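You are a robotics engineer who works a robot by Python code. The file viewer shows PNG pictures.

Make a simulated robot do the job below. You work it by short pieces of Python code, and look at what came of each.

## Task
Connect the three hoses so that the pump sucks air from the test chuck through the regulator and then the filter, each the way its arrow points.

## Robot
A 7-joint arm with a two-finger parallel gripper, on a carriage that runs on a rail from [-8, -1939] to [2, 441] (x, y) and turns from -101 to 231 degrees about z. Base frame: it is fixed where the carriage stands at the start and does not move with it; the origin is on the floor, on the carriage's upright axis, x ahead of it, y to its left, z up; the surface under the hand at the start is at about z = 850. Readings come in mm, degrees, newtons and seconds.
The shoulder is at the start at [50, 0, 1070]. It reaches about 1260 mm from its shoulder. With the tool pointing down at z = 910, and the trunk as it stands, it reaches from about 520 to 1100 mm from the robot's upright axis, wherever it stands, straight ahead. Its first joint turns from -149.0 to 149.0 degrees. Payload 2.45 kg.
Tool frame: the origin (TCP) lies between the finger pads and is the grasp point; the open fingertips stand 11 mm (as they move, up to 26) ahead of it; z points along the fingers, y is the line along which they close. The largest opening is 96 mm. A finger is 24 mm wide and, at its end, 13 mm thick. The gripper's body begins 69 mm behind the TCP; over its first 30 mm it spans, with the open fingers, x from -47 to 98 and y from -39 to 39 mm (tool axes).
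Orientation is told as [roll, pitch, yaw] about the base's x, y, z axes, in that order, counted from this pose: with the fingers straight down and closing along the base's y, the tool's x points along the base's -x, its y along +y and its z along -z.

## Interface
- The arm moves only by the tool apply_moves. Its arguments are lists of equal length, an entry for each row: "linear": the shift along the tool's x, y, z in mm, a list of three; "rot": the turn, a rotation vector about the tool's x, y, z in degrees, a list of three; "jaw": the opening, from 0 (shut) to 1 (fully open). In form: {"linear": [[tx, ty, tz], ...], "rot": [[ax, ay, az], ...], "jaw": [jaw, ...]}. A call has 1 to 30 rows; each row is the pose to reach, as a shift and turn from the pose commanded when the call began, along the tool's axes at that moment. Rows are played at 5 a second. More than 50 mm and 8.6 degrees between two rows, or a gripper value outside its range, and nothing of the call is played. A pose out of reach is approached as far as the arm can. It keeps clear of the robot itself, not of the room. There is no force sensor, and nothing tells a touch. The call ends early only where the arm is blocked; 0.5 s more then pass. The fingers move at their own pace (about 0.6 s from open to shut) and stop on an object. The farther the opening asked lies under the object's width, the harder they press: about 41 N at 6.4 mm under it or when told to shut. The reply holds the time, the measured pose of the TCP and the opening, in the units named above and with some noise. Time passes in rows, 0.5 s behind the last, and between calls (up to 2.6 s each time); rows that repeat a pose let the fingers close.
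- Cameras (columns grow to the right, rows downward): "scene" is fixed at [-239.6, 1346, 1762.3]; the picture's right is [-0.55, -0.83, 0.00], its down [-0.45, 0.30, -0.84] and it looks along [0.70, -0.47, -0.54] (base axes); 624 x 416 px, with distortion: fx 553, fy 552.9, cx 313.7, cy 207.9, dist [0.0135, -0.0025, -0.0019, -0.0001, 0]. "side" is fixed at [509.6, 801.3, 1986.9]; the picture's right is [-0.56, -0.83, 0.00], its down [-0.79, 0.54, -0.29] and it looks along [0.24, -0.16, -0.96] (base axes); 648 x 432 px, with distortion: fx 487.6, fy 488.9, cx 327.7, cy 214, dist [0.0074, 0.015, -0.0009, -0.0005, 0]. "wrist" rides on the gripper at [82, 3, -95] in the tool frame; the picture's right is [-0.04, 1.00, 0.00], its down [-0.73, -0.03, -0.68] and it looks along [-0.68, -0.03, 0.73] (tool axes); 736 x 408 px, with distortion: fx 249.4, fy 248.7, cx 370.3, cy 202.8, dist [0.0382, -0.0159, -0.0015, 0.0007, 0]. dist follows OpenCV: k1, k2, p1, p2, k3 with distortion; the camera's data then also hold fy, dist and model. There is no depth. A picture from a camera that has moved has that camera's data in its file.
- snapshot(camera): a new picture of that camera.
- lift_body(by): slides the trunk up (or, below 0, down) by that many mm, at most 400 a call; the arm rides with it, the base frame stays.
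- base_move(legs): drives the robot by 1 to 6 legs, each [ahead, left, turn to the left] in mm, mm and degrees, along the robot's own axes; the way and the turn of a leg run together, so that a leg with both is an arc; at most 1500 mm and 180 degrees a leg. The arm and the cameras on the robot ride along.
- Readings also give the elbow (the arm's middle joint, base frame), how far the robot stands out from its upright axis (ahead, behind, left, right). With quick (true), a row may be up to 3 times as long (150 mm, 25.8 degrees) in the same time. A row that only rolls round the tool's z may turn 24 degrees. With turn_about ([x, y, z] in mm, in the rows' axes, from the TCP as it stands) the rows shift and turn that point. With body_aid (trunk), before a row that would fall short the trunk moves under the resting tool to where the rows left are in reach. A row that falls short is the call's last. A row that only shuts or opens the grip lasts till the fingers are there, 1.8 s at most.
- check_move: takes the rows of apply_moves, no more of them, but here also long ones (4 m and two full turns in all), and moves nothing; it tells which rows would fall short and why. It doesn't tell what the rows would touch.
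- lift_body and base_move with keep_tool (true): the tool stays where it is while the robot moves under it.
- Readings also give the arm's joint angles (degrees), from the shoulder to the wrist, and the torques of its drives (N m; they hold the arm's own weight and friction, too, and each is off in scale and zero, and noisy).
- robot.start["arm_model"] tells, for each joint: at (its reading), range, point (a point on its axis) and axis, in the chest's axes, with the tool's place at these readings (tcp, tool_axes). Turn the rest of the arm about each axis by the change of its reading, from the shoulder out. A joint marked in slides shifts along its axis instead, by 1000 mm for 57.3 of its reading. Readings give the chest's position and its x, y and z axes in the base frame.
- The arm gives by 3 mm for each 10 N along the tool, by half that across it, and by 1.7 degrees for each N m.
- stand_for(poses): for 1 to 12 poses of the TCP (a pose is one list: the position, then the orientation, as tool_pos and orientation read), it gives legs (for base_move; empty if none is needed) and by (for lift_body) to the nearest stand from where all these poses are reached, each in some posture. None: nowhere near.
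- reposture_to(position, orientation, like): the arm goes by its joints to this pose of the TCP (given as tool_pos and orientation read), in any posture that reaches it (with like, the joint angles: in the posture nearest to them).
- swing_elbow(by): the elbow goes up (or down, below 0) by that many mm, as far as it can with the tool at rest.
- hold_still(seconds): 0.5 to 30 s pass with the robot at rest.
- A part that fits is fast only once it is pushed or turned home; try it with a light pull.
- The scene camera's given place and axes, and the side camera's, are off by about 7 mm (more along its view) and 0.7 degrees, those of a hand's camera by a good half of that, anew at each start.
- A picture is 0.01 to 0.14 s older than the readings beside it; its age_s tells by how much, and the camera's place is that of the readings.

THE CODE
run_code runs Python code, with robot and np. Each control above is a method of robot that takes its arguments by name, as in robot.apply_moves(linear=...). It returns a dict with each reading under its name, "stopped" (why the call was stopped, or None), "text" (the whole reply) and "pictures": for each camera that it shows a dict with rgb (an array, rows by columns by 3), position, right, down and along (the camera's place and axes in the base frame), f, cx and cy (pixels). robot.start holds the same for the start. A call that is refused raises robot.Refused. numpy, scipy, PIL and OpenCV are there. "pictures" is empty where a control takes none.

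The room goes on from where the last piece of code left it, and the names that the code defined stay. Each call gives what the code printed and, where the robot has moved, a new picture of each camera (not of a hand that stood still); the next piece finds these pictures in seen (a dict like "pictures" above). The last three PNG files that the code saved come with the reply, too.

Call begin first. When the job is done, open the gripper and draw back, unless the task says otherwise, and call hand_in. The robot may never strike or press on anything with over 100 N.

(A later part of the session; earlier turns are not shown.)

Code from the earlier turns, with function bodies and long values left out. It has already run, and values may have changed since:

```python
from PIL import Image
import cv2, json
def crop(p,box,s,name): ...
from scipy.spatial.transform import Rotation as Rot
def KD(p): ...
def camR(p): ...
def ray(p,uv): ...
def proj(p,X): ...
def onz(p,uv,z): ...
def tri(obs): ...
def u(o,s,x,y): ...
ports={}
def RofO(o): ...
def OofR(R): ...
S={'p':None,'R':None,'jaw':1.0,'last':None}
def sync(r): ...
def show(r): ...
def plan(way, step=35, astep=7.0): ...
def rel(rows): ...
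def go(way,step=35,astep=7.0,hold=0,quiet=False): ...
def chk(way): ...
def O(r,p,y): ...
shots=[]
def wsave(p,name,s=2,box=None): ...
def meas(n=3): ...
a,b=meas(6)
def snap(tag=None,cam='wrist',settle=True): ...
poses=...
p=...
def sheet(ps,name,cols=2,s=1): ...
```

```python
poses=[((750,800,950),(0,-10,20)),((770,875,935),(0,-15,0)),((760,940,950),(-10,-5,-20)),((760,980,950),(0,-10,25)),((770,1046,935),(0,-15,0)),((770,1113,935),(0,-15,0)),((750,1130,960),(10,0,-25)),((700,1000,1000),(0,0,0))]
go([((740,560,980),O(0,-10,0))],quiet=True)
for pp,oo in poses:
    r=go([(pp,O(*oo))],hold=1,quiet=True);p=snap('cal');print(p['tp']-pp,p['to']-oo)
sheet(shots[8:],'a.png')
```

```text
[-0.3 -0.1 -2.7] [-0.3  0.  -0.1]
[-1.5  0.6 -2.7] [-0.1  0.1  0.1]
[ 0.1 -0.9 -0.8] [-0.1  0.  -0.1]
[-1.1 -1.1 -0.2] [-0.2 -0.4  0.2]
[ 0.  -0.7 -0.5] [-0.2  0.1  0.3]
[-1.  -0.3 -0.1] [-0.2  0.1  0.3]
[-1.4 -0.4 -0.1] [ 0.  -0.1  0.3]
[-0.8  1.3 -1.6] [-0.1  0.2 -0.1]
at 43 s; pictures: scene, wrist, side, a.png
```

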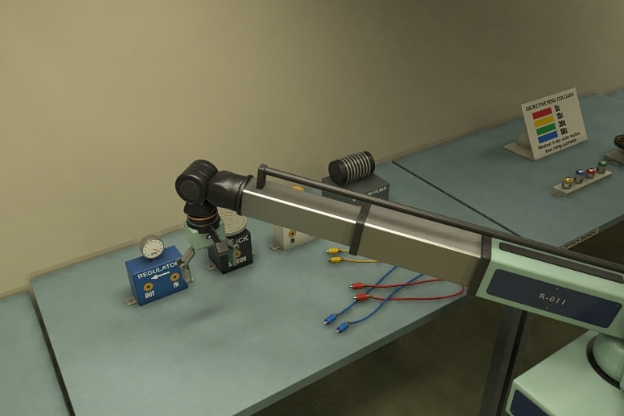

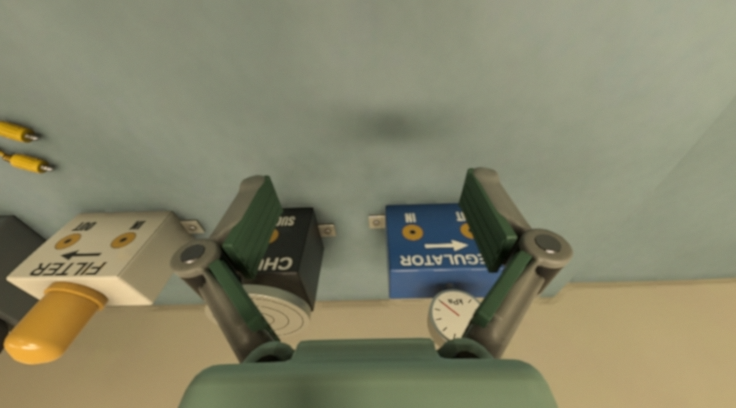

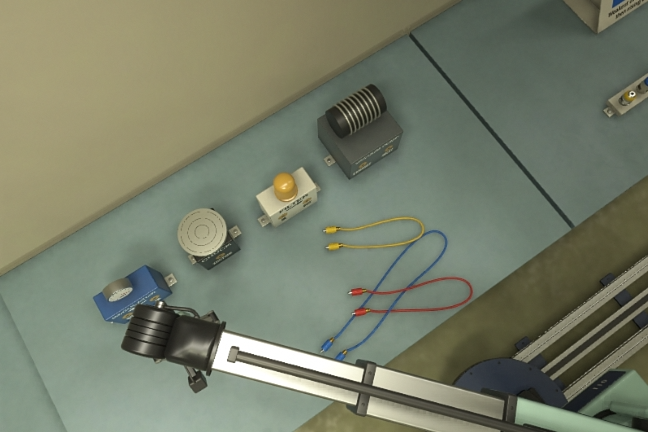

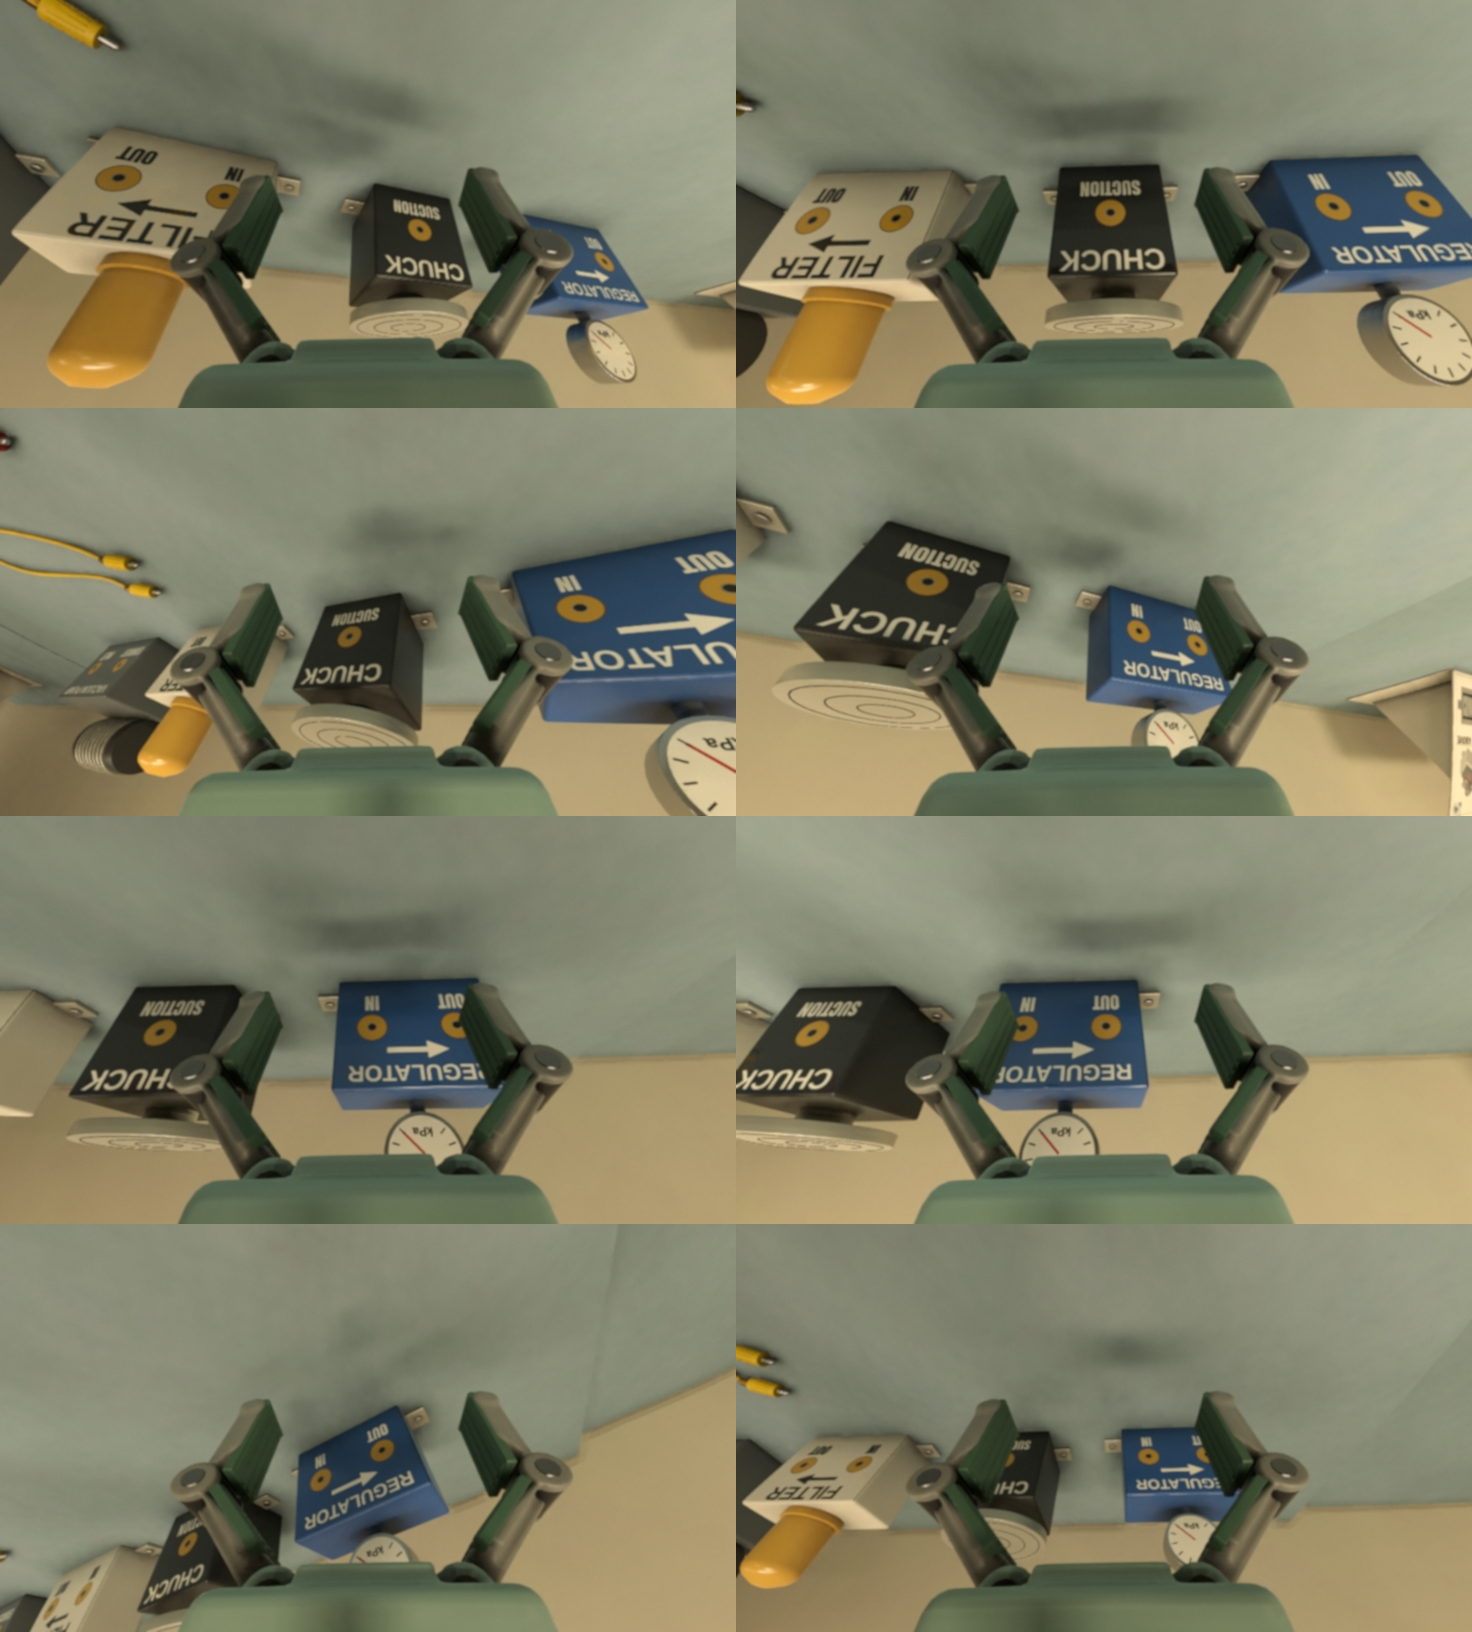

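```python
from scipy import ndimage as ndi
from scipy.optimize import least_squares
def find_ports(p):
    im=p['rgb'].astype(float);hsv=cv2.cvtColor(p['rgb'],cv2.COLOR_RGB2HSV).astype(float)
    m=(hsv[...,0]>12)&(hsv[...,0]<26)&(hsv[...,1]>140)&(hsv[...,2]>60)
    lab,n=ndi.label(m);out=[]
    for i,sl in enumerate(ndi.find_objects(lab)):
        mm=lab==i+1;a=mm.sum()
        if a<60 or a>2500: continue
        f=ndi.binary_fill_holes(mm)
        cs,_=cv2.findContours(f.astype(np.uint8),cv2.RETR_EXTERNAL,cv2.CHAIN_APPROX_NONE)
        c=max(cs,key=len)
        if len(c)<10: continue
        (ex,ey),(w,h),an=cv2.fitEllipse(c)
        if abs(np.pi*(w+1)*(h+1)/4/f.sum()-1)>0.08: continue
        ys,xs=np.nonzero(f);cx,cy=xs.mean(),ys.mean()
        # dark centre
        er=ndi.binary_erosion(f,iterations=max(2,int(min(w,h)*0.22)))
        if er.sum()<5: continue
        v=im[...,0];ref=np.percentile(v[f],70);d=np.clip(ref*0.88-v,0,None)*er
        if d.max()<ref*0.2: continue
        yy,xx=np.mgrid[:v.shape[0],:v.shape[1]]
        out.append(((d*xx).sum()/d.sum(),(d*yy).sum()/d.sum(),cx,cy,w,h))
    return out
obs=[]
g={k:v+np.array([0,0,20]) for k,v in ports.items()}
for i,p in enumerate(shots):
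    for o in find_ports(p):
        oo,d=ray(p,o[:2])
        ds={k:np.linalg.norm(np.cross(v-oo,d)) for k,v in g.items()};k=min(ds,key=ds.get)
        if ds[k]<28 and np.hypot(o[0]-o[2],o[1]-o[3])<1.6: obs.append((i,k,np.array(o[:2])))
print(len(obs))
names=list(ports)
for k in names:
    ob=[(shots[i],uv) for i,kk,uv in obs if kk==k];print(k,*tri(ob))
```

```text
52
regOUT [ 835.6 1110.1  904.6] [1.3, 0.7, 0.6, 0.9, 0.7]
regIN [ 835.8 1043.9  904.8] [1.4, 1.1, 0.5, 0.0, 1.1, 0.9, 0.8]
chuck [835.1 876.8 905.2] [0.6, 1.2, 1.0, 1.0, 0.2, 0.8, 0.3, 1.2, 1.1, 0.7]
filIN [834.3 709.  905.1] [0.6, 1.4, 0.6, 0.3, 1.3, 3.3, 1.5, 1.7]
filOUT [833.8 643.2 905.8] [0.6, 0.8, 0.6, 0.6, 1.9, 0.8, 3.6, 1.5, 1.6, 1.6]
exh [832.7 484.6 906.1] [1.1, 1.2, 1.9, 1.3, 1.1, 2.9]
inlet [831.8 408.5 906.5] [1.2, 1.2, 0.9, 1.2, 1.2, 2.5]
at 43 s; pictures: none, as the robot has not moved
```

```python
# nominal camera in tool frame
cs=[];Rs=[]
for p in shots:
    Rt=RofO(p['to']);cs.append(Rt.T@(p['position']-p['tp']));Rs.append(Rot.from_matrix(Rt.T@camR(p)))
c_nom=np.mean(cs,0);Rc_nom=Rot.concatenate(Rs).mean().as_matrix();print(c_nom,np.std(cs,0));print(np.round(Rc_nom,4).tolist())
def fix(p,x=None):
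    x=HE if x is None else x
    q=dict(p);Rc=camR(p);Rt=Rc@Rc_nom.T
    q['position']=p['position']+Rt@x[:3];Rn=Rt@Rot.from_rotvec(x[3:6],degrees=True).as_matrix()@Rc_nom
    q['right'],q['down'],q['along']=Rn.T
    return q
def res(x):
    fs={}
    out=[]
    for i,k,uv in obs:
        if i not in fs: fs[i]=fix(shots[i],x[:6])
        j=names.index(k);out+=list(proj(fs[i],x[6+3*j:9+3*j])[0]-uv)
    return np.r_[out,x[:3]/4*0.5,x[3:6]/0.4*0.5]
x0=np.r_[np.zeros(6),np.concatenate([g[k] for k in names])]
s=least_squares(res,x0,loss='soft_l1',f_scale=0.7)
HE=s.x[:6];np.set_printoptions(precision=2)
print(HE,np.sqrt(np.mean(s.fun[:-6]**2)))
cov=np.linalg.inv(s.jac.T@s.jac)*np.mean(s.fun**2);print(np.sqrt(np.diag(cov))[:12])
PT={k:s.x[6+3*j:9+3*j] for j,k in enumerate(names)}
for k in PT: print(k,PT[k])
rr=s.fun[:-6].reshape(-1,2)
for i in range(len(shots)): print(i,[(k,np.round(rr[n],1).tolist()) for n,(ii,k,uv) in enumerate(obs) if ii==i])
```

```text
[ 81.9   3.5 -95.1] [0.6 0.6 1. ]
[[-0.0397, -0.734, -0.678], [0.9992, -0.0298, -0.0263], [-0.0009, -0.6785, 0.7346]]
[ 1.96  1.84  5.75 -0.2   0.04  0.06] 0.7865726922778133
[0.64 0.57 1.25 0.07 0.16 0.07 0.71 0.71 1.33 0.83 0.64 1.29]
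regOUT [ 834.84 1112.97  898.69]
regIN [ 835.07 1046.17  898.67]
chuck [834.12 879.16 899.16]
filIN [833.22 711.32 899.08]
filOUT [832.35 645.79 899.82]
exh [830.97 487.09 899.86]
inlet [830.88 411.17 899.74]
0 [('regIN', [0.2, -0.0]), ('filIN', [0.3, 0.0]), ('filOUT', [0.7, 0.2]), ('exh', [0.9, -0.2]), ('inlet', [1.2, -0.1])]
1 [('chuck', [-0.8, -1.1]), ('filIN', [-1.1, -1.3]), ('filOUT', [-0.4, -1.0]), ('exh', [-0.4, -1.3]), ('inlet', [0.0, -1.3])]
2 [('exh', [-0.3, 0.8]), ('filOUT', [0.3, 1.2]), ('filIN', [-0.4, 0.6]), ('chuck', [0.6, 0.7])]
3 [('chuck', [-0.1, 0.0]), ('filIN', [-0.4, -0.2]), ('filOUT', [-0.1, -0.1])]
4 [('filIN', [-0.4, 0.6]), ('inlet', [-0.5, 0.7])]
5 [('filOUT', [-1.5, 0.4]), ('exh', [-0.8, -0.0]), ('inlet', [-0.8, 0.1])]
6 [('inlet', [1.4, 0.0]), ('exh', [1.2, -0.3]), ('filOUT', [0.1, -0.2])]
7 [('filIN', [2.1, 0.0]), ('filOUT', [2.6, 0.0]), ('exh', [0.3, 0.3]), ('inlet', [0.1, 0.5])]
8 [('filOUT', [-0.6, -0.5]), ('chuck', [0.1, -0.6]), ('regOUT', [0.2, -1.2])]
9 [('regOUT', [-0.4, -0.7]), ('regIN', [-1.9, -0.5]), ('chuck', [0.1, -0.4]), ('filIN', [0.9, -1.0]), ('filOUT', [1.1, -0.6])]
10 [('regIN', [0.7, 0.3]), ('chuck', [-0.2, 0.1])]
11 [('chuck', [0.7, 1.5]), ('regIN', [0.2, 0.7]), ('regOUT', [1.0, 0.5])]
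12 [('regIN', [0.2, -1.4]), ('chuck', [-0.0, -0.9])]
13 [('regOUT', [0.4, 1.1]), ('chuck', [0.1, 1.9])]
14 [('regOUT', [-0.4, 0.3]), ('regIN', [-0.9, 1.0]), ('chuck', [-0.8, 1.0])]
15 [('regIN', [-0.1, -0.2]), ('filIN', [-0.5, 0.1]), ('filOUT', [-0.7, 0.2])]
at 43 s; pictures: none, as the robot has not moved
```

```python
for p in shots:
    Rt=camR(p)@Rc_nom.T;tc=p['position']-Rt@c_nom
    print(p['tp']-p['cp'],tc-p['cp'],Rot.from_matrix(RofO(p['to'])@p['cR'].T).as_rotvec(degrees=True),Rot.from_matrix(Rt@p['cR'].T).as_rotvec(degrees=True))
def variant(p,mode):
    q=dict(p)
    if mode=='cam': return q
    t,R=(p['cp'],p['cR']) if mode=='cmd' else (p['tp'],RofO(p['to']))
    q['position']=t+R@c_nom;q['right'],q['down'],q['along']=(R@Rc_nom).T;return q
sh0=list(shots)
for mode in ['cam','cmd','read']:
    shots[:]=[variant(p,mode) for p in sh0]
    s=least_squares(res,x0,loss='soft_l1',f_scale=0.7);print(mode,s.x[:6],np.sqrt(np.mean(s.fun[:-6]**2)));print(s.x[6:].reshape(-1,3).T)
shots[:]=sh0
```

```text
[-1.7 -1.4 -0.3] [-2.51 -2.    0.18] [ 0.  -0.1  0. ] [-0.05  0.05 -0.06]
[ 1.4 -0.5  0.3] [ 0.55 -0.78  1.26] [ 0.1  -0.2   0.03] [ 0.03 -0.22 -0.06]
[ 0.2 -1.  -1.9] [ 0.78 -0.46 -1.5 ] [-0.14  0.04 -0.1 ] [-0.07 -0.   -0.01]
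[-0.7  1.7 -1.4] [-1.26  1.7  -0.4 ] [-0.1  -0.17 -0.  ] [-0.21 -0.17  0.03]
[-0.7  0.3 -0.1] [-0.86 -0.22 -0.33] [-0.1   0.1  -0.23] [-0.01  0.11 -0.21]
[-0.8  0.3 -0.8] [-1.44  1.31 -0.46] [-0.1   0.1  -0.33] [ 0.05  0.01 -0.12]
[-0.3  1.9  0.5] [-0.45  0.38  0.99] [ 0. -0. -0.] [ 0.04 -0.    0.04]
[-1.   0.3  0.1] [-0.77  0.92 -1.67] [-0.13 -0.05 -0.02] [-0.16  0.08  0.  ]
[-0.3 -0.1 -2.7] [ 0.07  0.92 -1.1 ] [-0.28 -0.1  -0.15] [-0.27 -0.08 -0.14]
[-1.5  0.6 -2.7] [-0.9   0.9  -1.65] [-0.1   0.1   0.07] [-0.23 -0.09  0.06]
[ 0.1 -0.9 -0.8] [ 0.53 -1.14 -2.03] [-0.09  0.03 -0.11] [-0.13 -0.05 -0.08]
[-1.1 -1.1 -0.2] [-0.48 -0.91 -1.43] [-0.01 -0.45  0.16] [-0.08 -0.33  0.08]
[ 0.  -0.7 -0.5] [ 0.38 -1.56  0.2 ] [-0.19  0.1   0.25] [-0.17  0.1   0.21]
[-1.  -0.3 -0.1] [-1.44 -0.2  -0.23] [-0.19  0.1   0.25] [-0.15  0.12  0.28]
[-1.4 -0.4 -0.1] [-0.25  0.74 -1.79] [-0.04 -0.09  0.3 ] [ 0.05 -0.04  0.17]
[-0.8  1.3 -1.6] [-1.13  1.38 -1.89] [-0.1  0.2 -0.1] [-0.11  0.24 -0.08]
cam [ 1.96  1.84  5.75 -0.2   0.04  0.06] 0.7865726922778133
[[ 834.84  835.07  834.12  833.22  832.35  830.97  830.88]
 [1112.97 1046.17  879.16  711.32  645.79  487.09  411.17]
 [ 898.69  898.67  899.16  899.08  899.82  899.86  899.74]]
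cmd [ 2.06 -0.4   6.94 -0.22  0.4  -0.  ] 0.9996667786685521
[[ 834.54  834.94  834.05  832.22  832.29  832.79  833.19]
 [1110.75 1045.16  877.31  709.61  643.7   484.44  408.13]
 [ 897.6   897.26  896.97  897.96  897.81  896.48  896.07]]
read [ 0.75 -0.07  5.24 -0.2   0.32  0.  ] 0.7419227307561906
[[ 834.72  834.93  834.56  833.4   833.22  833.07  833.25]
 [1110.66 1044.6   877.2   709.98  643.84  484.93  408.73]
 [ 898.54  899.14  898.83  898.82  898.88  898.85  898.66]]
at 43 s; pictures: none, as the robot has not moved
```

```python
def tool_of(p):
    Rt=camR(p)@Rc_nom.T;tc=p['position']-Rt@c_nom
    Rm=Rot.from_matrix([Rt,RofO(p['to'])]).mean().as_matrix()
    return (tc+p['tp'])/2,Rm
def fix(p,x=None):
    x=HE if x is None else x
    if 'T' not in p: p['T']=tool_of(p)
    t,Rt=p['T'];q=dict(p)
    q['position']=t+Rt@(c_nom+x[:3]);Rn=Rt@Rot.from_rotvec(x[3:6],degrees=True).as_matrix()@Rc_nom
    q['right'],q['down'],q['along']=Rn.T
    return q
s=least_squares(res,x0,loss='soft_l1',f_scale=0.7);HE=s.x[:6];print(HE,np.sqrt(np.mean(s.fun[:-6]**2)))
PT={k:s.x[6+3*j:9+3*j] for j,k in enumerate(names)}
for k in PT: print(k,PT[k])
def grid(p,box,s,name=None,step=10,marks=None):
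    im=np.array(Image.fromarray(p['rgb']).crop(box).resize(((box[2]-box[0])*s,(box[3]-box[1])*s),Image.BICUBIC))
    for x in range(-(-box[0]//step)*step,box[2],step):
        X=int((x-box[0]+.5)*s);cv2.line(im,(X,0),(X,8),(255,255,255),1);cv2.putText(im,str(x),(X-10,20),0,0.35,(255,255,255),1)
    for y in range(-(-box[1]//step)*step,box[3],step):
        Y=int((y-box[1]+.5)*s);cv2.line(im,(0,Y),(8,Y),(255,255,255),1);cv2.putText(im,str(y),(10,Y+4),0,0.35,(255,255,255),1)
    if marks is not None:
        for m in np.atleast_2d(marks):
            cv2.drawMarker(im,(int(round((m[0]-box[0]+.5)*s-.5)),int(round((m[1]-box[1]+.5)*s-.5))),(255,0,255),cv2.MARKER_CROSS,7,1)
    if name: Image.fromarray(im).save(name)
    return im
# ortho view of a z plane
def ortho(p,z,xr,yr,s=4,name=None):
    xs=np.arange(xr[1],xr[0],-1/s);ys=np.arange(yr[1],yr[0],-1/s)
    X,Y=np.meshgrid(xs,ys,indexing='ij');W=np.c_[X.ravel(),Y.ravel(),np.full(X.size,z)]
    c=(W-p['position'])@camR(p);n=c[:,:2]/c[:,2:];r2=(n**2).sum(1);k1,k2,p1,p2,k3=p['dist'];f=1+k1*r2+k2*r2**2
    uu=(n[:,0]*f+2*p1*n[:,0]*n[:,1]+p2*(r2+2*n[:,0]**2))*p['f']+p['cx'];vv=(n[:,1]*f+p1*(r2+2*n[:,1]**2)+2*p2*n[:,0]*n[:,1])*p['fy']+p['cy']
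    bad=(c[:,2]<=0)|(r2>3.5);uu[bad]=-10
    im=cv2.remap(p['rgb'],uu.reshape(X.shape).astype(np.float32),vv.reshape(X.shape).astype(np.float32),cv2.INTER_CUBIC)
    st=10 if s>=4 else 50
    for x in range(int(np.ceil(xr[0]/st))*st,int(xr[1]),st):
        v=int((xr[1]-x)*s);cv2.line(im,(0,v),(8,v),(255,255,255),1);cv2.putText(im,str(x),(10,v+4),0,0.35,(255,255,255),1)
    for y in range(int(np.ceil(yr[0]/st))*st,int(yr[1]),st):
        v=int((yr[1]-y)*s);cv2.line(im,(v,0),(v,8),(255,255,255),1);cv2.putText(im,str(y),(v-10,20),0,0.35,(255,255,255),1)
    if name: Image.fromarray(im).save(name)
    return im
ims=[ortho(fix(shots[i]),858,(680,850),(590,750),4) for i in (0,1,2,3)]
Image.fromarray(np.vstack([np.hstack(ims[:2]),np.hstack(ims[2:])])).save('a.png')
```

```text
[ 1.33  0.97  5.56 -0.2   0.22  0.03] 0.5700485861942465
regOUT [ 834.9  1111.91  898.4 ]
regIN [ 835.01 1045.49  898.62]
chuck [834.28 878.3  898.72]
filIN [833.35 710.69 898.68]
filOUT [832.71 644.87 899.13]
exh [831.86 486.1  899.26]
inlet [831.99 410.06 899.01]
at 43 s; pictures: a.png
```

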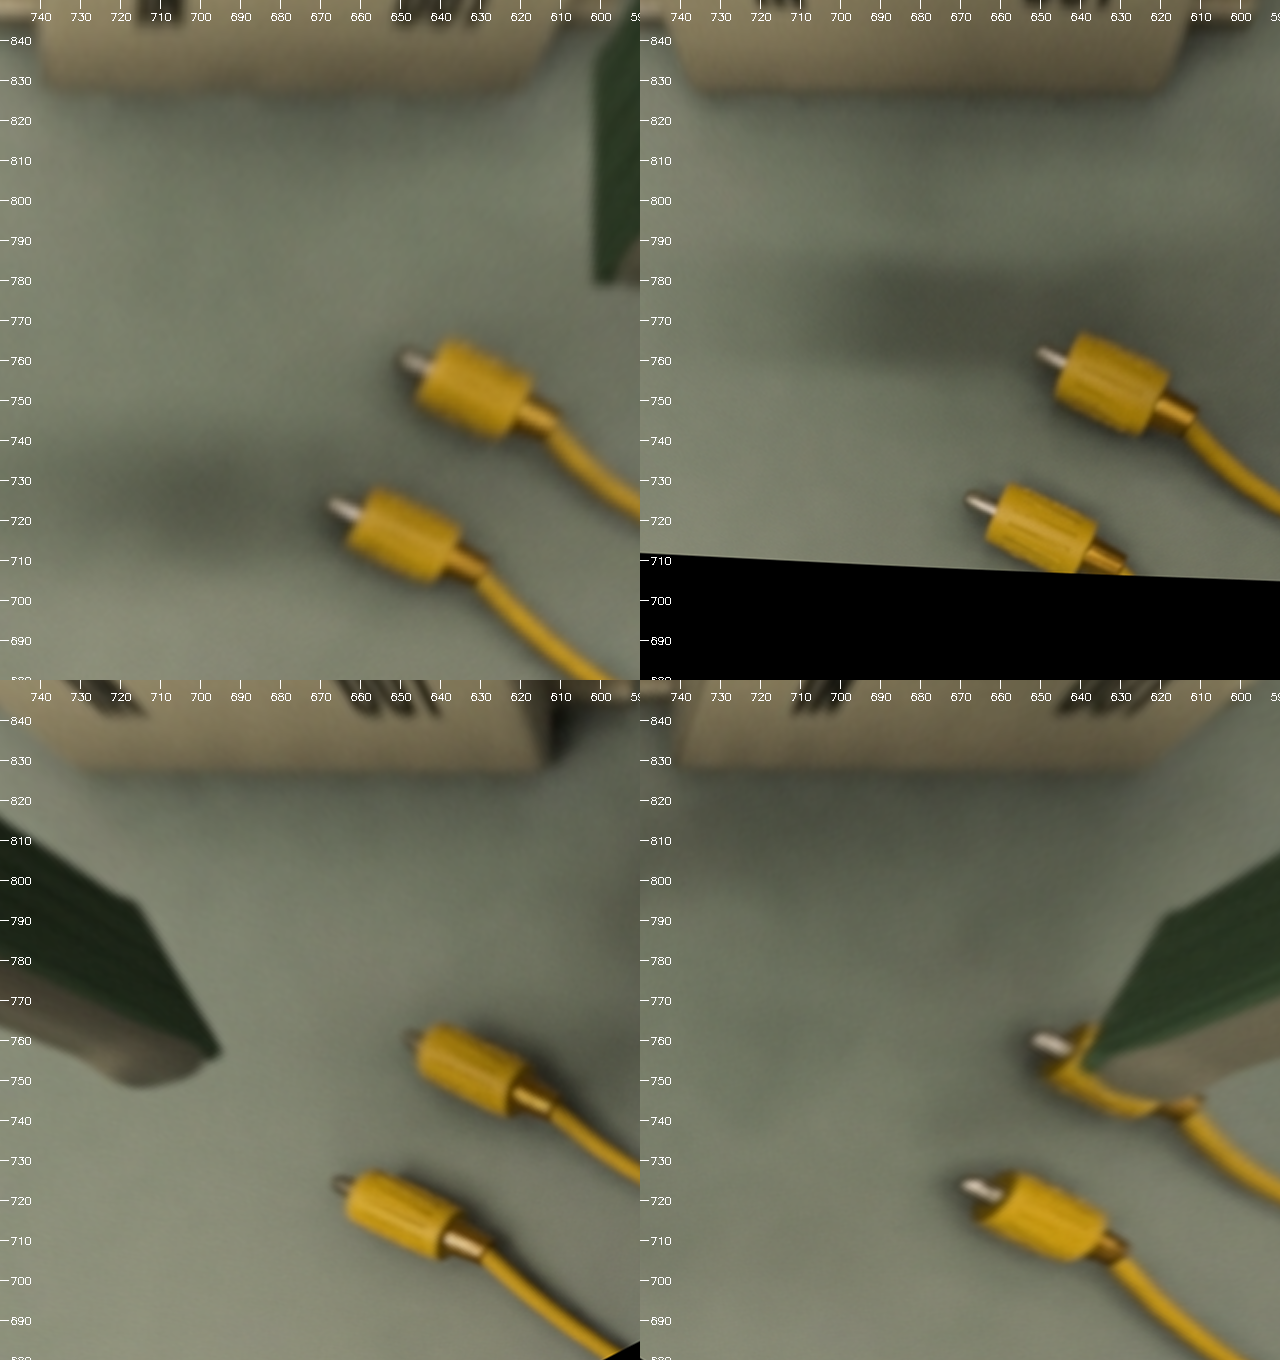

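```python
TILT=-20
def G(yaw,t=None): return O(0,TILT if t is None else t,yaw)
r=go([((740,700,1000),G(30)),((745,612,930),G(65),16/96)],hold=4)
pa=snap('j16')
r=go([(None,None,32/96)],hold=4);pb=snap('j32')
Image.fromarray(np.vstack([grid(pa,(250,60,490,240),4),grid(pb,(250,60,490,240),4)])).save('a.png')
```

```text
t 46.9 pos [746.2, 612.1, 929.3] ori [-0.1, -20.1, 65.1] w 15.9 stop None
  q [-9.7, 95.3, 6.1, 6.1, 16.6, -83.8, -55.5] tau [-2.89, 23.64, 5.45, -0.34, 0.5, 0.37, 0.29]
  err [ 1.2  0.1 -0.7] [ 0.05 -0.13  0.07]
t 48.8 pos [746.2, 612.3, 929.4] ori [-0.1, -20.1, 65.1] w 31.9 stop None
  q [-9.7, 95.3, 6.2, 6.2, 16.6, -83.8, -55.5] tau [-2.13, 24.02, 5.63, -0.56, 0.62, 0.5, 0.36]
  err [ 1.2  0.3 -0.6] [ 0.05 -0.13  0.07]
at 49 s; pictures: scene, wrist, side, a.png
```

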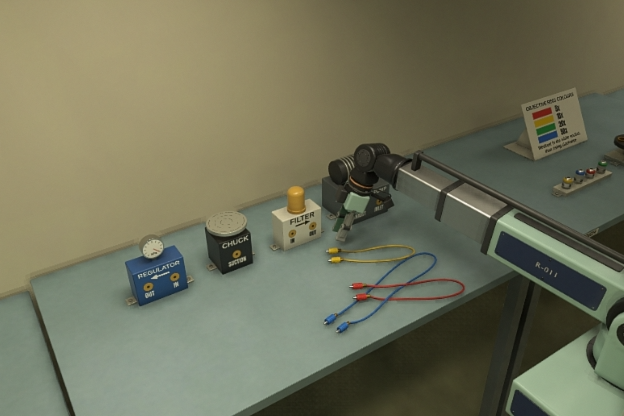

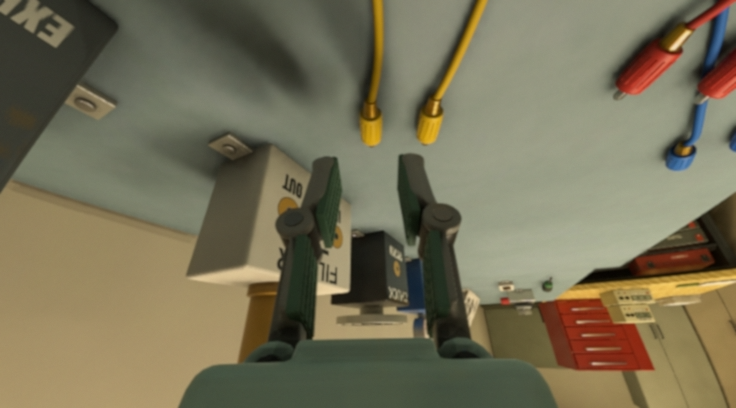

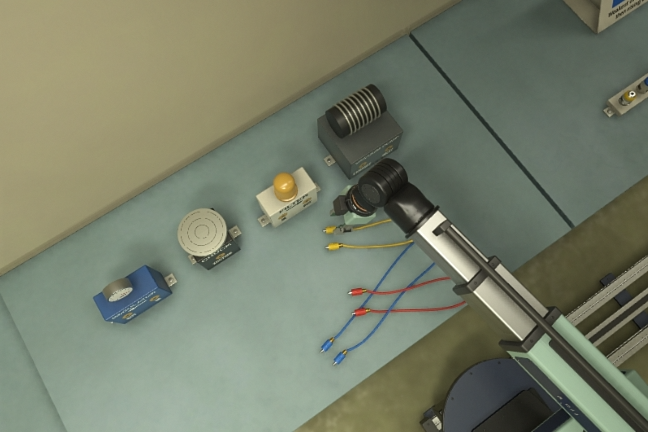

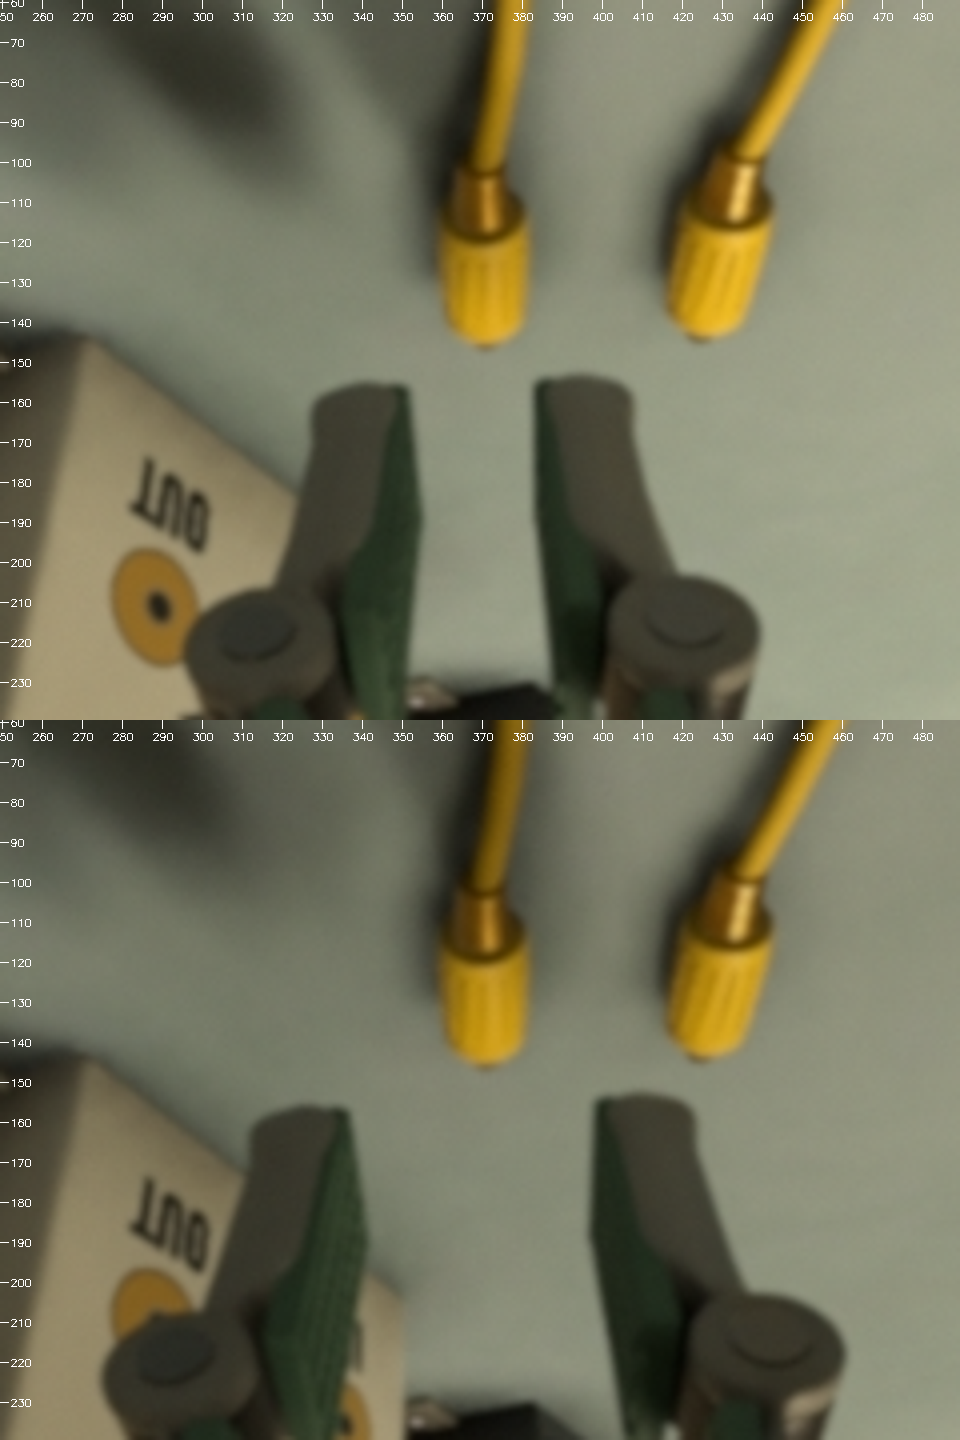

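```python
def toolcam(x=None):
    x=HE if x is None else x
    q=dict(pa);q['position']=c_nom+x[:3];q['right'],q['down'],q['along']=(Rot.from_rotvec(x[3:6],degrees=True).as_matrix()@Rc_nom).T;return q
tc=toolcam()
def onplane(p,uv,ax,v):
    o,d=ray(p,uv);return o+d*(v-o[ax])/d[ax]
for nm,uv,x in [('16Ln',(351.5,155.8),11),('16Rn',(383,154.5),11),('16Lf',(355,189),-11),('16Rf',(383,187),-11),('32Ln',(336,156.5),11),('32Rn',(398.5,154),11),('32Lf',(341.5,189),-11),('32Rf',(397,187),-11),('96Ln',(269,176),11),('96Rn',(468,169),11),('96Lf',(283,210),-11),('96Rf',(459,204),-11)]:
    print(nm,onplane(tc,uv,0,x),onplane(tc,uv,0,x*12/11))
ims=[ortho(fix(shots[i]),858,(700,790),(590,680),8) for i in (1,2)]+[ortho(fix(pb),858,(700,790),(590,680),8),ortho(fix(shots[4]),858,(700,790),(590,680),8)]
Image.fromarray(np.vstack([np.hstack(ims[:2]),np.hstack(ims[2:])])).save('a.png')
```

```text
16Ln [11.   -8.13 27.6 ] [12.   -7.96 25.97]
16Rn [11.    8.93 27.72] [12.    8.87 26.1 ]
16Lf [-11.    -7.98  26.03] [-12.    -8.11  27.26]
16Rf [-11.     8.79  27.03] [-12.     8.83  28.26]
32Ln [ 11.   -16.54  27.45] [ 12.   -16.25  25.83]
32Rn [11.   17.27 27.62] [12.  17.1 26. ]
32Lf [-11.   -16.1   26.46] [-12.   -16.32  27.69]
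32Rf [-11.    17.11  26.57] [-12.    17.24  27.8 ]
96Ln [ 11.   -48.3   11.43] [ 12.   -47.57  10.03]
96Rn [11.   49.5  11.38] [12.   48.87  9.98]
96Lf [-11.   -47.07   9.74] [-12.   -47.62  10.8 ]
96Rf [-11.    49.23  10.04] [-12.    49.7   11.09]
at 49 s; pictures: a.png
```

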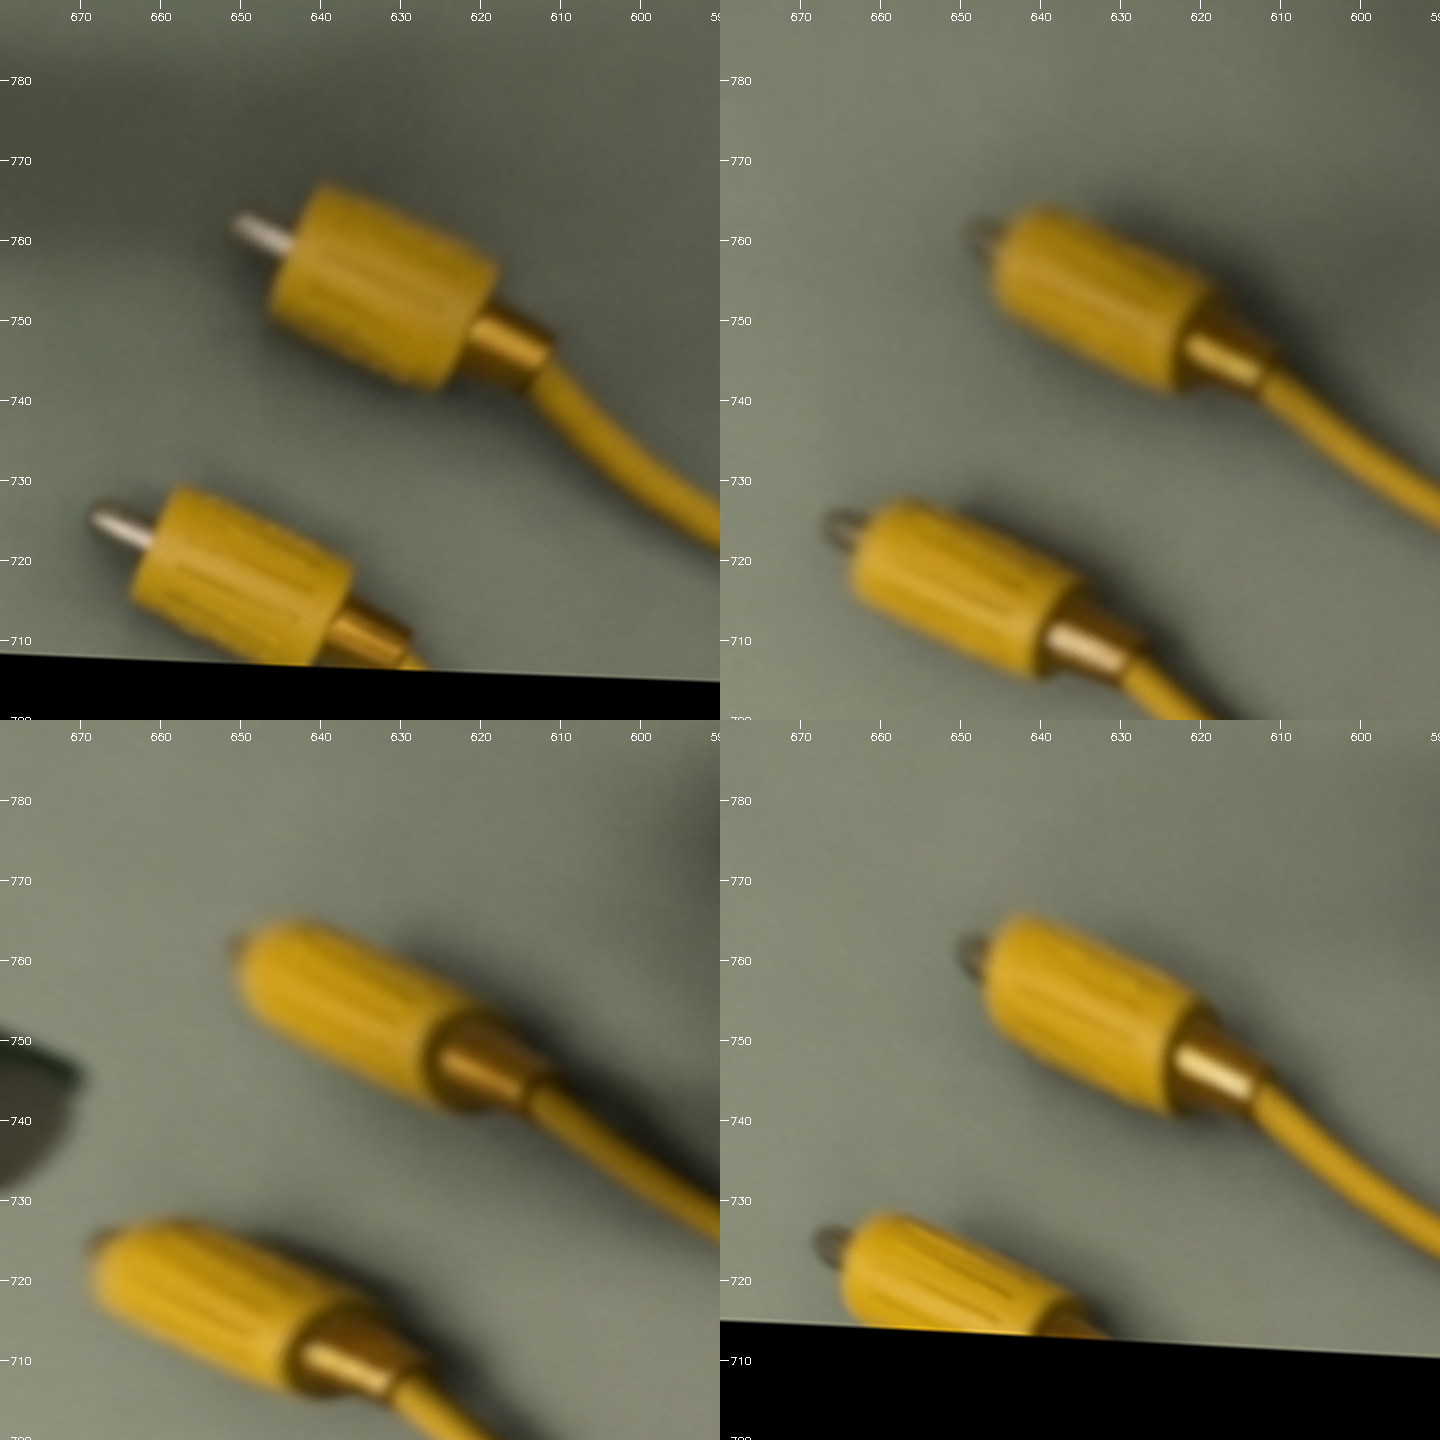

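```python
from scipy.spatial import ConvexHull
PL={'L':23.0,'r':7.3,'pin':9.0}
def dvec(yaw,el): 
    y,e=np.radians([yaw,el]);return np.array([np.cos(y)*np.cos(e),np.sin(y)*np.cos(e),np.sin(e)])
def ring(c,d,r,n=48):
    a=np.cross(d,[0.01,0.02,1.]) if abs(d[2])<0.9 else np.cross(d,[0,1.,0]);a/=np.linalg.norm(a);b=np.cross(d,a);t=np.linspace(0,2*np.pi,n,endpoint=False)
    return c+r*(np.outer(np.cos(t),a)+np.outer(np.sin(t),b))
def hull(p,c,d,a,b,r):
    q=proj(p,np.vstack([ring(c+d*a,d,r),ring(c+d*b,d,r)]));return q[ConvexHull(q).vertices]
def chroma(p,col):
    im=p['rgb'].astype(float);R,Gc,B=im[...,0],im[...,1],im[...,2]
    return {'y':R-B,'r':R-Gc,'b':B-R}[col]
def sdist(h,pts):
    e=np.roll(h,-1,0)-h;n=np.c_[e[:,1],-e[:,0]]/np.linalg.norm(e,axis=1)[:,None]
    return ((pts[:,None,:]-h[None])*n[None]).sum(2).max(1)
def edges(p,col,c,d,L,r,win,excl=None):
    h=hull(p,c,d,-L/2,L/2,r);e=np.roll(h,-1,0)-h;l=np.linalg.norm(e,axis=1);cum=np.r_[0,np.cumsum(l)]
    hf=hull(p,c,d,-L/2-10,-L/2,4.2)
    C=chroma(p,col);out=[]
    for s_ in np.arange(0,cum[-1],1.5):
        i=np.searchsorted(cum,s_,'right')-1;pt=h[i]+e[i]*(s_-cum[i])/l[i];n=np.array([e[i,1],-e[i,0]])/l[i]
        if sdist(hf,pt[None])[0]<2: continue
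        if not(win+2<pt[0]<C.shape[1]-win-2 and win+2<pt[1]<C.shape[0]-win-2): continue
        if excl is not None and excl(pt): continue
        t=np.arange(-win-1,win+1.01,0.25);v=ndi.map_coordinates(C,[pt[1]+t*n[1],pt[0]+t*n[0]],order=1);gd=-ndi.gaussian_filter1d(v,3,order=1)*4
        gd[:4]=0;gd[-4:]=0;k=gd.argmax()
        if gd[k]<8 or k<=4 or k>=len(t)-5: continue
        w=np.clip(gd-0.6*gd[k],0,None)*(abs(t-t[k])<1.5)
        out.append(pt+n*(w*t).sum()/w.sum())
    return np.array(out).reshape(-1,2)
def fitplug(ps,col,c,yaw,el=0,free='xyzYE',wins=(5,3,2),name=None,zprior=None):
    x=np.array([*c,yaw,el,PL['L'],PL['r']],float);idx=['xyzYELr'.index(f) for f in free]
    for win in wins:
        E=[edges(p,col,x[:3],dvec(x[3],x[4]),x[5],x[6],win) for p in ps]
        def f(v):
            y=x.copy();y[idx]=v
            return np.concatenate([sdist(hull(p,y[:3],dvec(y[3],y[4]),-y[5]/2,y[5]/2,y[6]),e) for p,e in zip(ps,E) if len(e)])
        s=least_squares(f,x[idx],loss='soft_l1',f_scale=0.4,diff_step=None,x_scale=1.0);x[idx]=s.x
    print('fit',x,'rms',round(float(np.sqrt(np.mean(s.fun**2))),2),[len(e) for e in E])
    if name: 
        Image.fromarray(np.hstack([overlay(p,x[:3],dvec(x[3],x[4]),x[5],x[6],e) for p,e in zip(ps,E)])).save(name)
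    return x
def overlay(p,c,d,L=None,r=None,E=None,half=40,s=5,marks=None):
    L=L or PL['L'];r=r or PL['r']
    m=proj(p,c)[0].round().astype(int);box=(m[0]-half,m[1]-half,m[0]+half,m[1]+half);im=grid(p,box,s,marks=marks)
    T=lambda q:np.round(((q-box[:2]+.5)*s-.5)*16).astype(np.int32)
    for q in (proj(p,ring(c-d*L/2,d,r)),proj(p,ring(c+d*L/2,d,r)),hull(p,c,d,L/2,L/2+PL['pin'],2.3)):
        cv2.polylines(im,[T(q)],True,(0,255,255),1,cv2.LINE_AA,4)
    if E is not None:
        for e in E: cv2.circle(im,tuple(int(v) for v in T(e)),16,(255,0,255),-1,8,4)
    return im
vs=[fix(shots[i]) for i in (0,1,2,4)]+[fix(pb)]
y1=fitplug(vs,'y',(753.5,632,857.5),65,free='xyzYELr',name='a.png')
vs=[fix(shots[i]) for i in (0,1,2,3)]+[fix(pb)]
y2=fitplug(vs,'y',(717,649,857.5),65,free='xyzYELr',name='b.png')
```

```text
fit [752.83 632.13 858.26  62.27  -7.37  22.09   7.19] rms 0.56 [41, 70, 52, 66, 54]
fit [716.85 649.69 857.41  64.01  -3.69  23.02   7.23] rms 0.73 [46, 76, 63, 54, 59]
at 49 s; pictures: a.png, b.png
```

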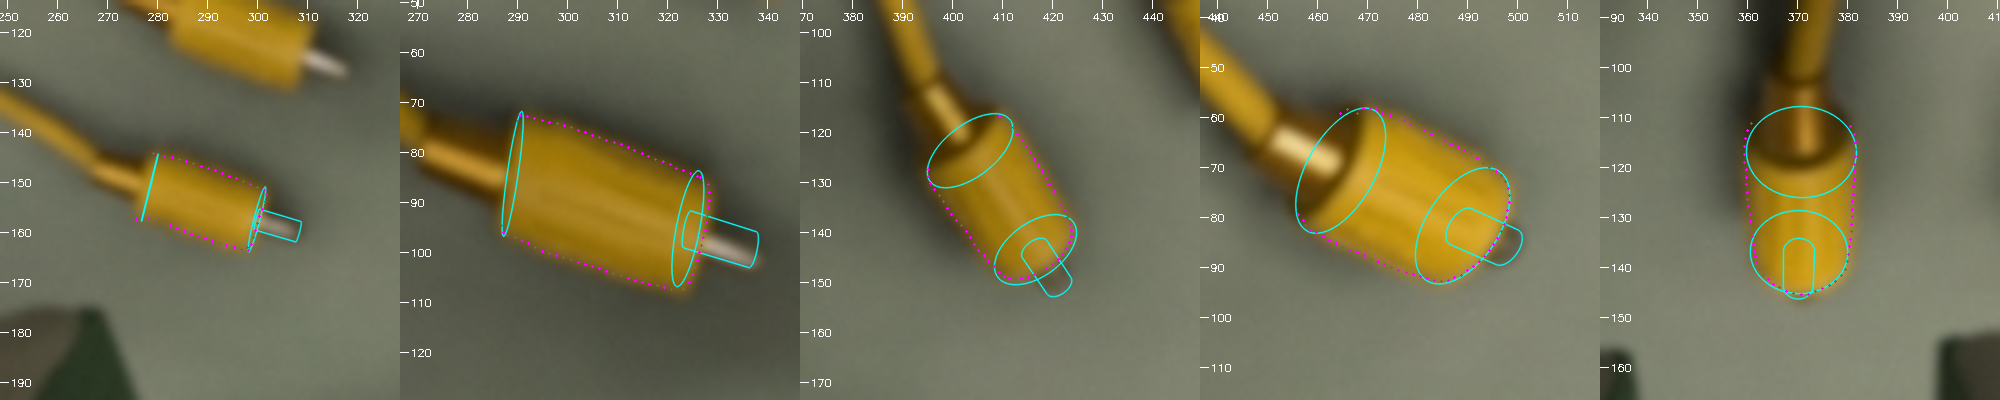

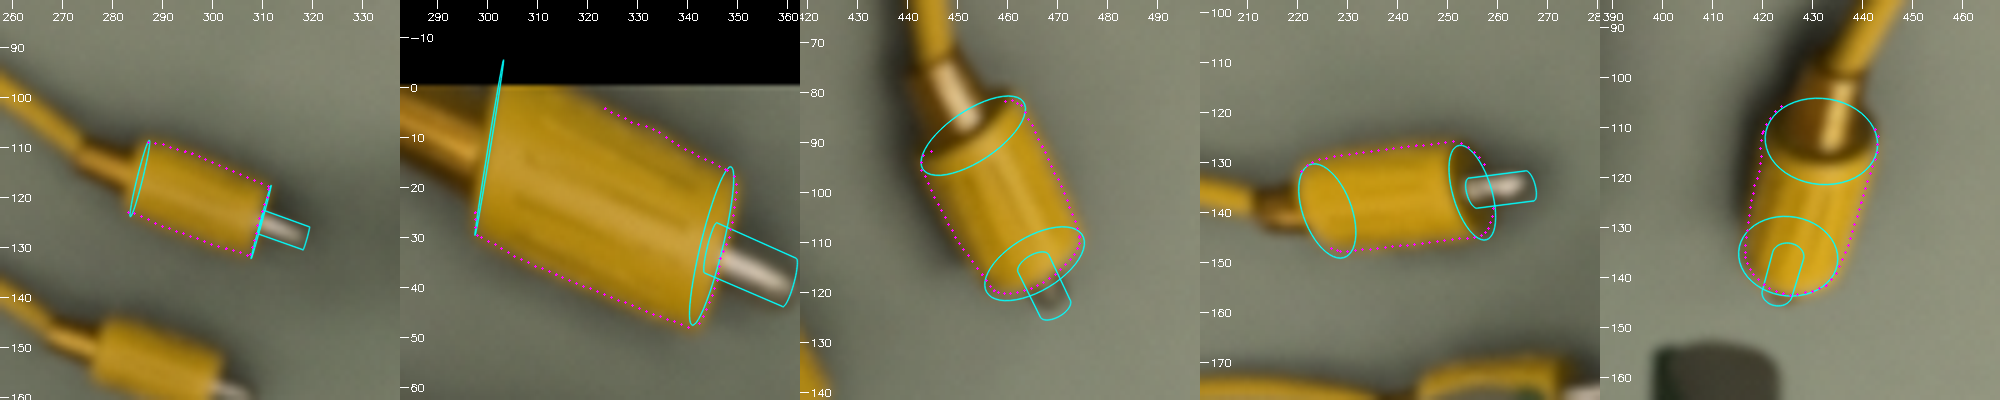

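```python
TILT=-18
FWD=10.5;ZG=879.8
def grasp_pose(c,yaw,dz=0):
    d=dvec(yaw,0);return np.array([c[0]-FWD*d[0],c[1]-FWD*d[1],ZG+dz]),G(yaw)
def here(tag=None):
    p=snap(tag);t,R=tool_of(p);return p,t,R
def servo(t_des,R_des,n=3,tol=0.5,jaw=None,verbose=True):
    for i in range(n+1):
        p,t,R=here('servo');e=t_des-t;er=Rot.from_matrix(R_des@R.T).as_rotvec(degrees=True)
        if verbose: print(' servo err',e,er)
        if i==n or (np.abs(e).max()<tol and np.abs(er).max()<0.4): break
        go([(S['p']+e*0.9,Rot.from_rotvec(er*0.8,degrees=True).as_matrix()@S['R'],jaw)],hold=1,quiet=True)
    return p
def intool(p):
    q=dict(p);q.update({k:tc[k] for k in ('position','right','down','along')});return q
c=np.array([753,632.2,857.6]);yaw=64
t,R=grasp_pose(c,yaw,12)
go([(t+[0,0,20],R,32/96),(t,R,32/96,10)],hold=1)
p=servo(t,R)
x=fitplug([fix(p)],'y',c,yaw,free='xyY',name='a.png')
x=fitplug([fix(p)],'y',c,yaw,free='xyzY',name='b.png')
```

```text
t 50.4 pos [747.6, 623.2, 891.1] ori [-0.2, -18.1, 64.1] w 31.9 stop None
  q [-11.2, 92.2, 6.3, 6.3, 14.4, -81.2, -53.7] tau [-2.2, 23.31, 2.08, -2.61, 0.55, 0.59, 0.28]
  err [-0.8   0.44 -0.7 ] [ 0.01 -0.21  0.04]
 servo err [0.07 0.42 0.33] [-0.03  0.26 -0.01]
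fit [752.97 631.71 857.6   64.     0.    23.     7.3 ] rms 0.34 [65]
fit [753.55 632.79 856.71  63.97   0.    23.     7.3 ] rms 0.29 [64]
at 51 s; pictures: scene, wrist, side, a.png, b.png
```

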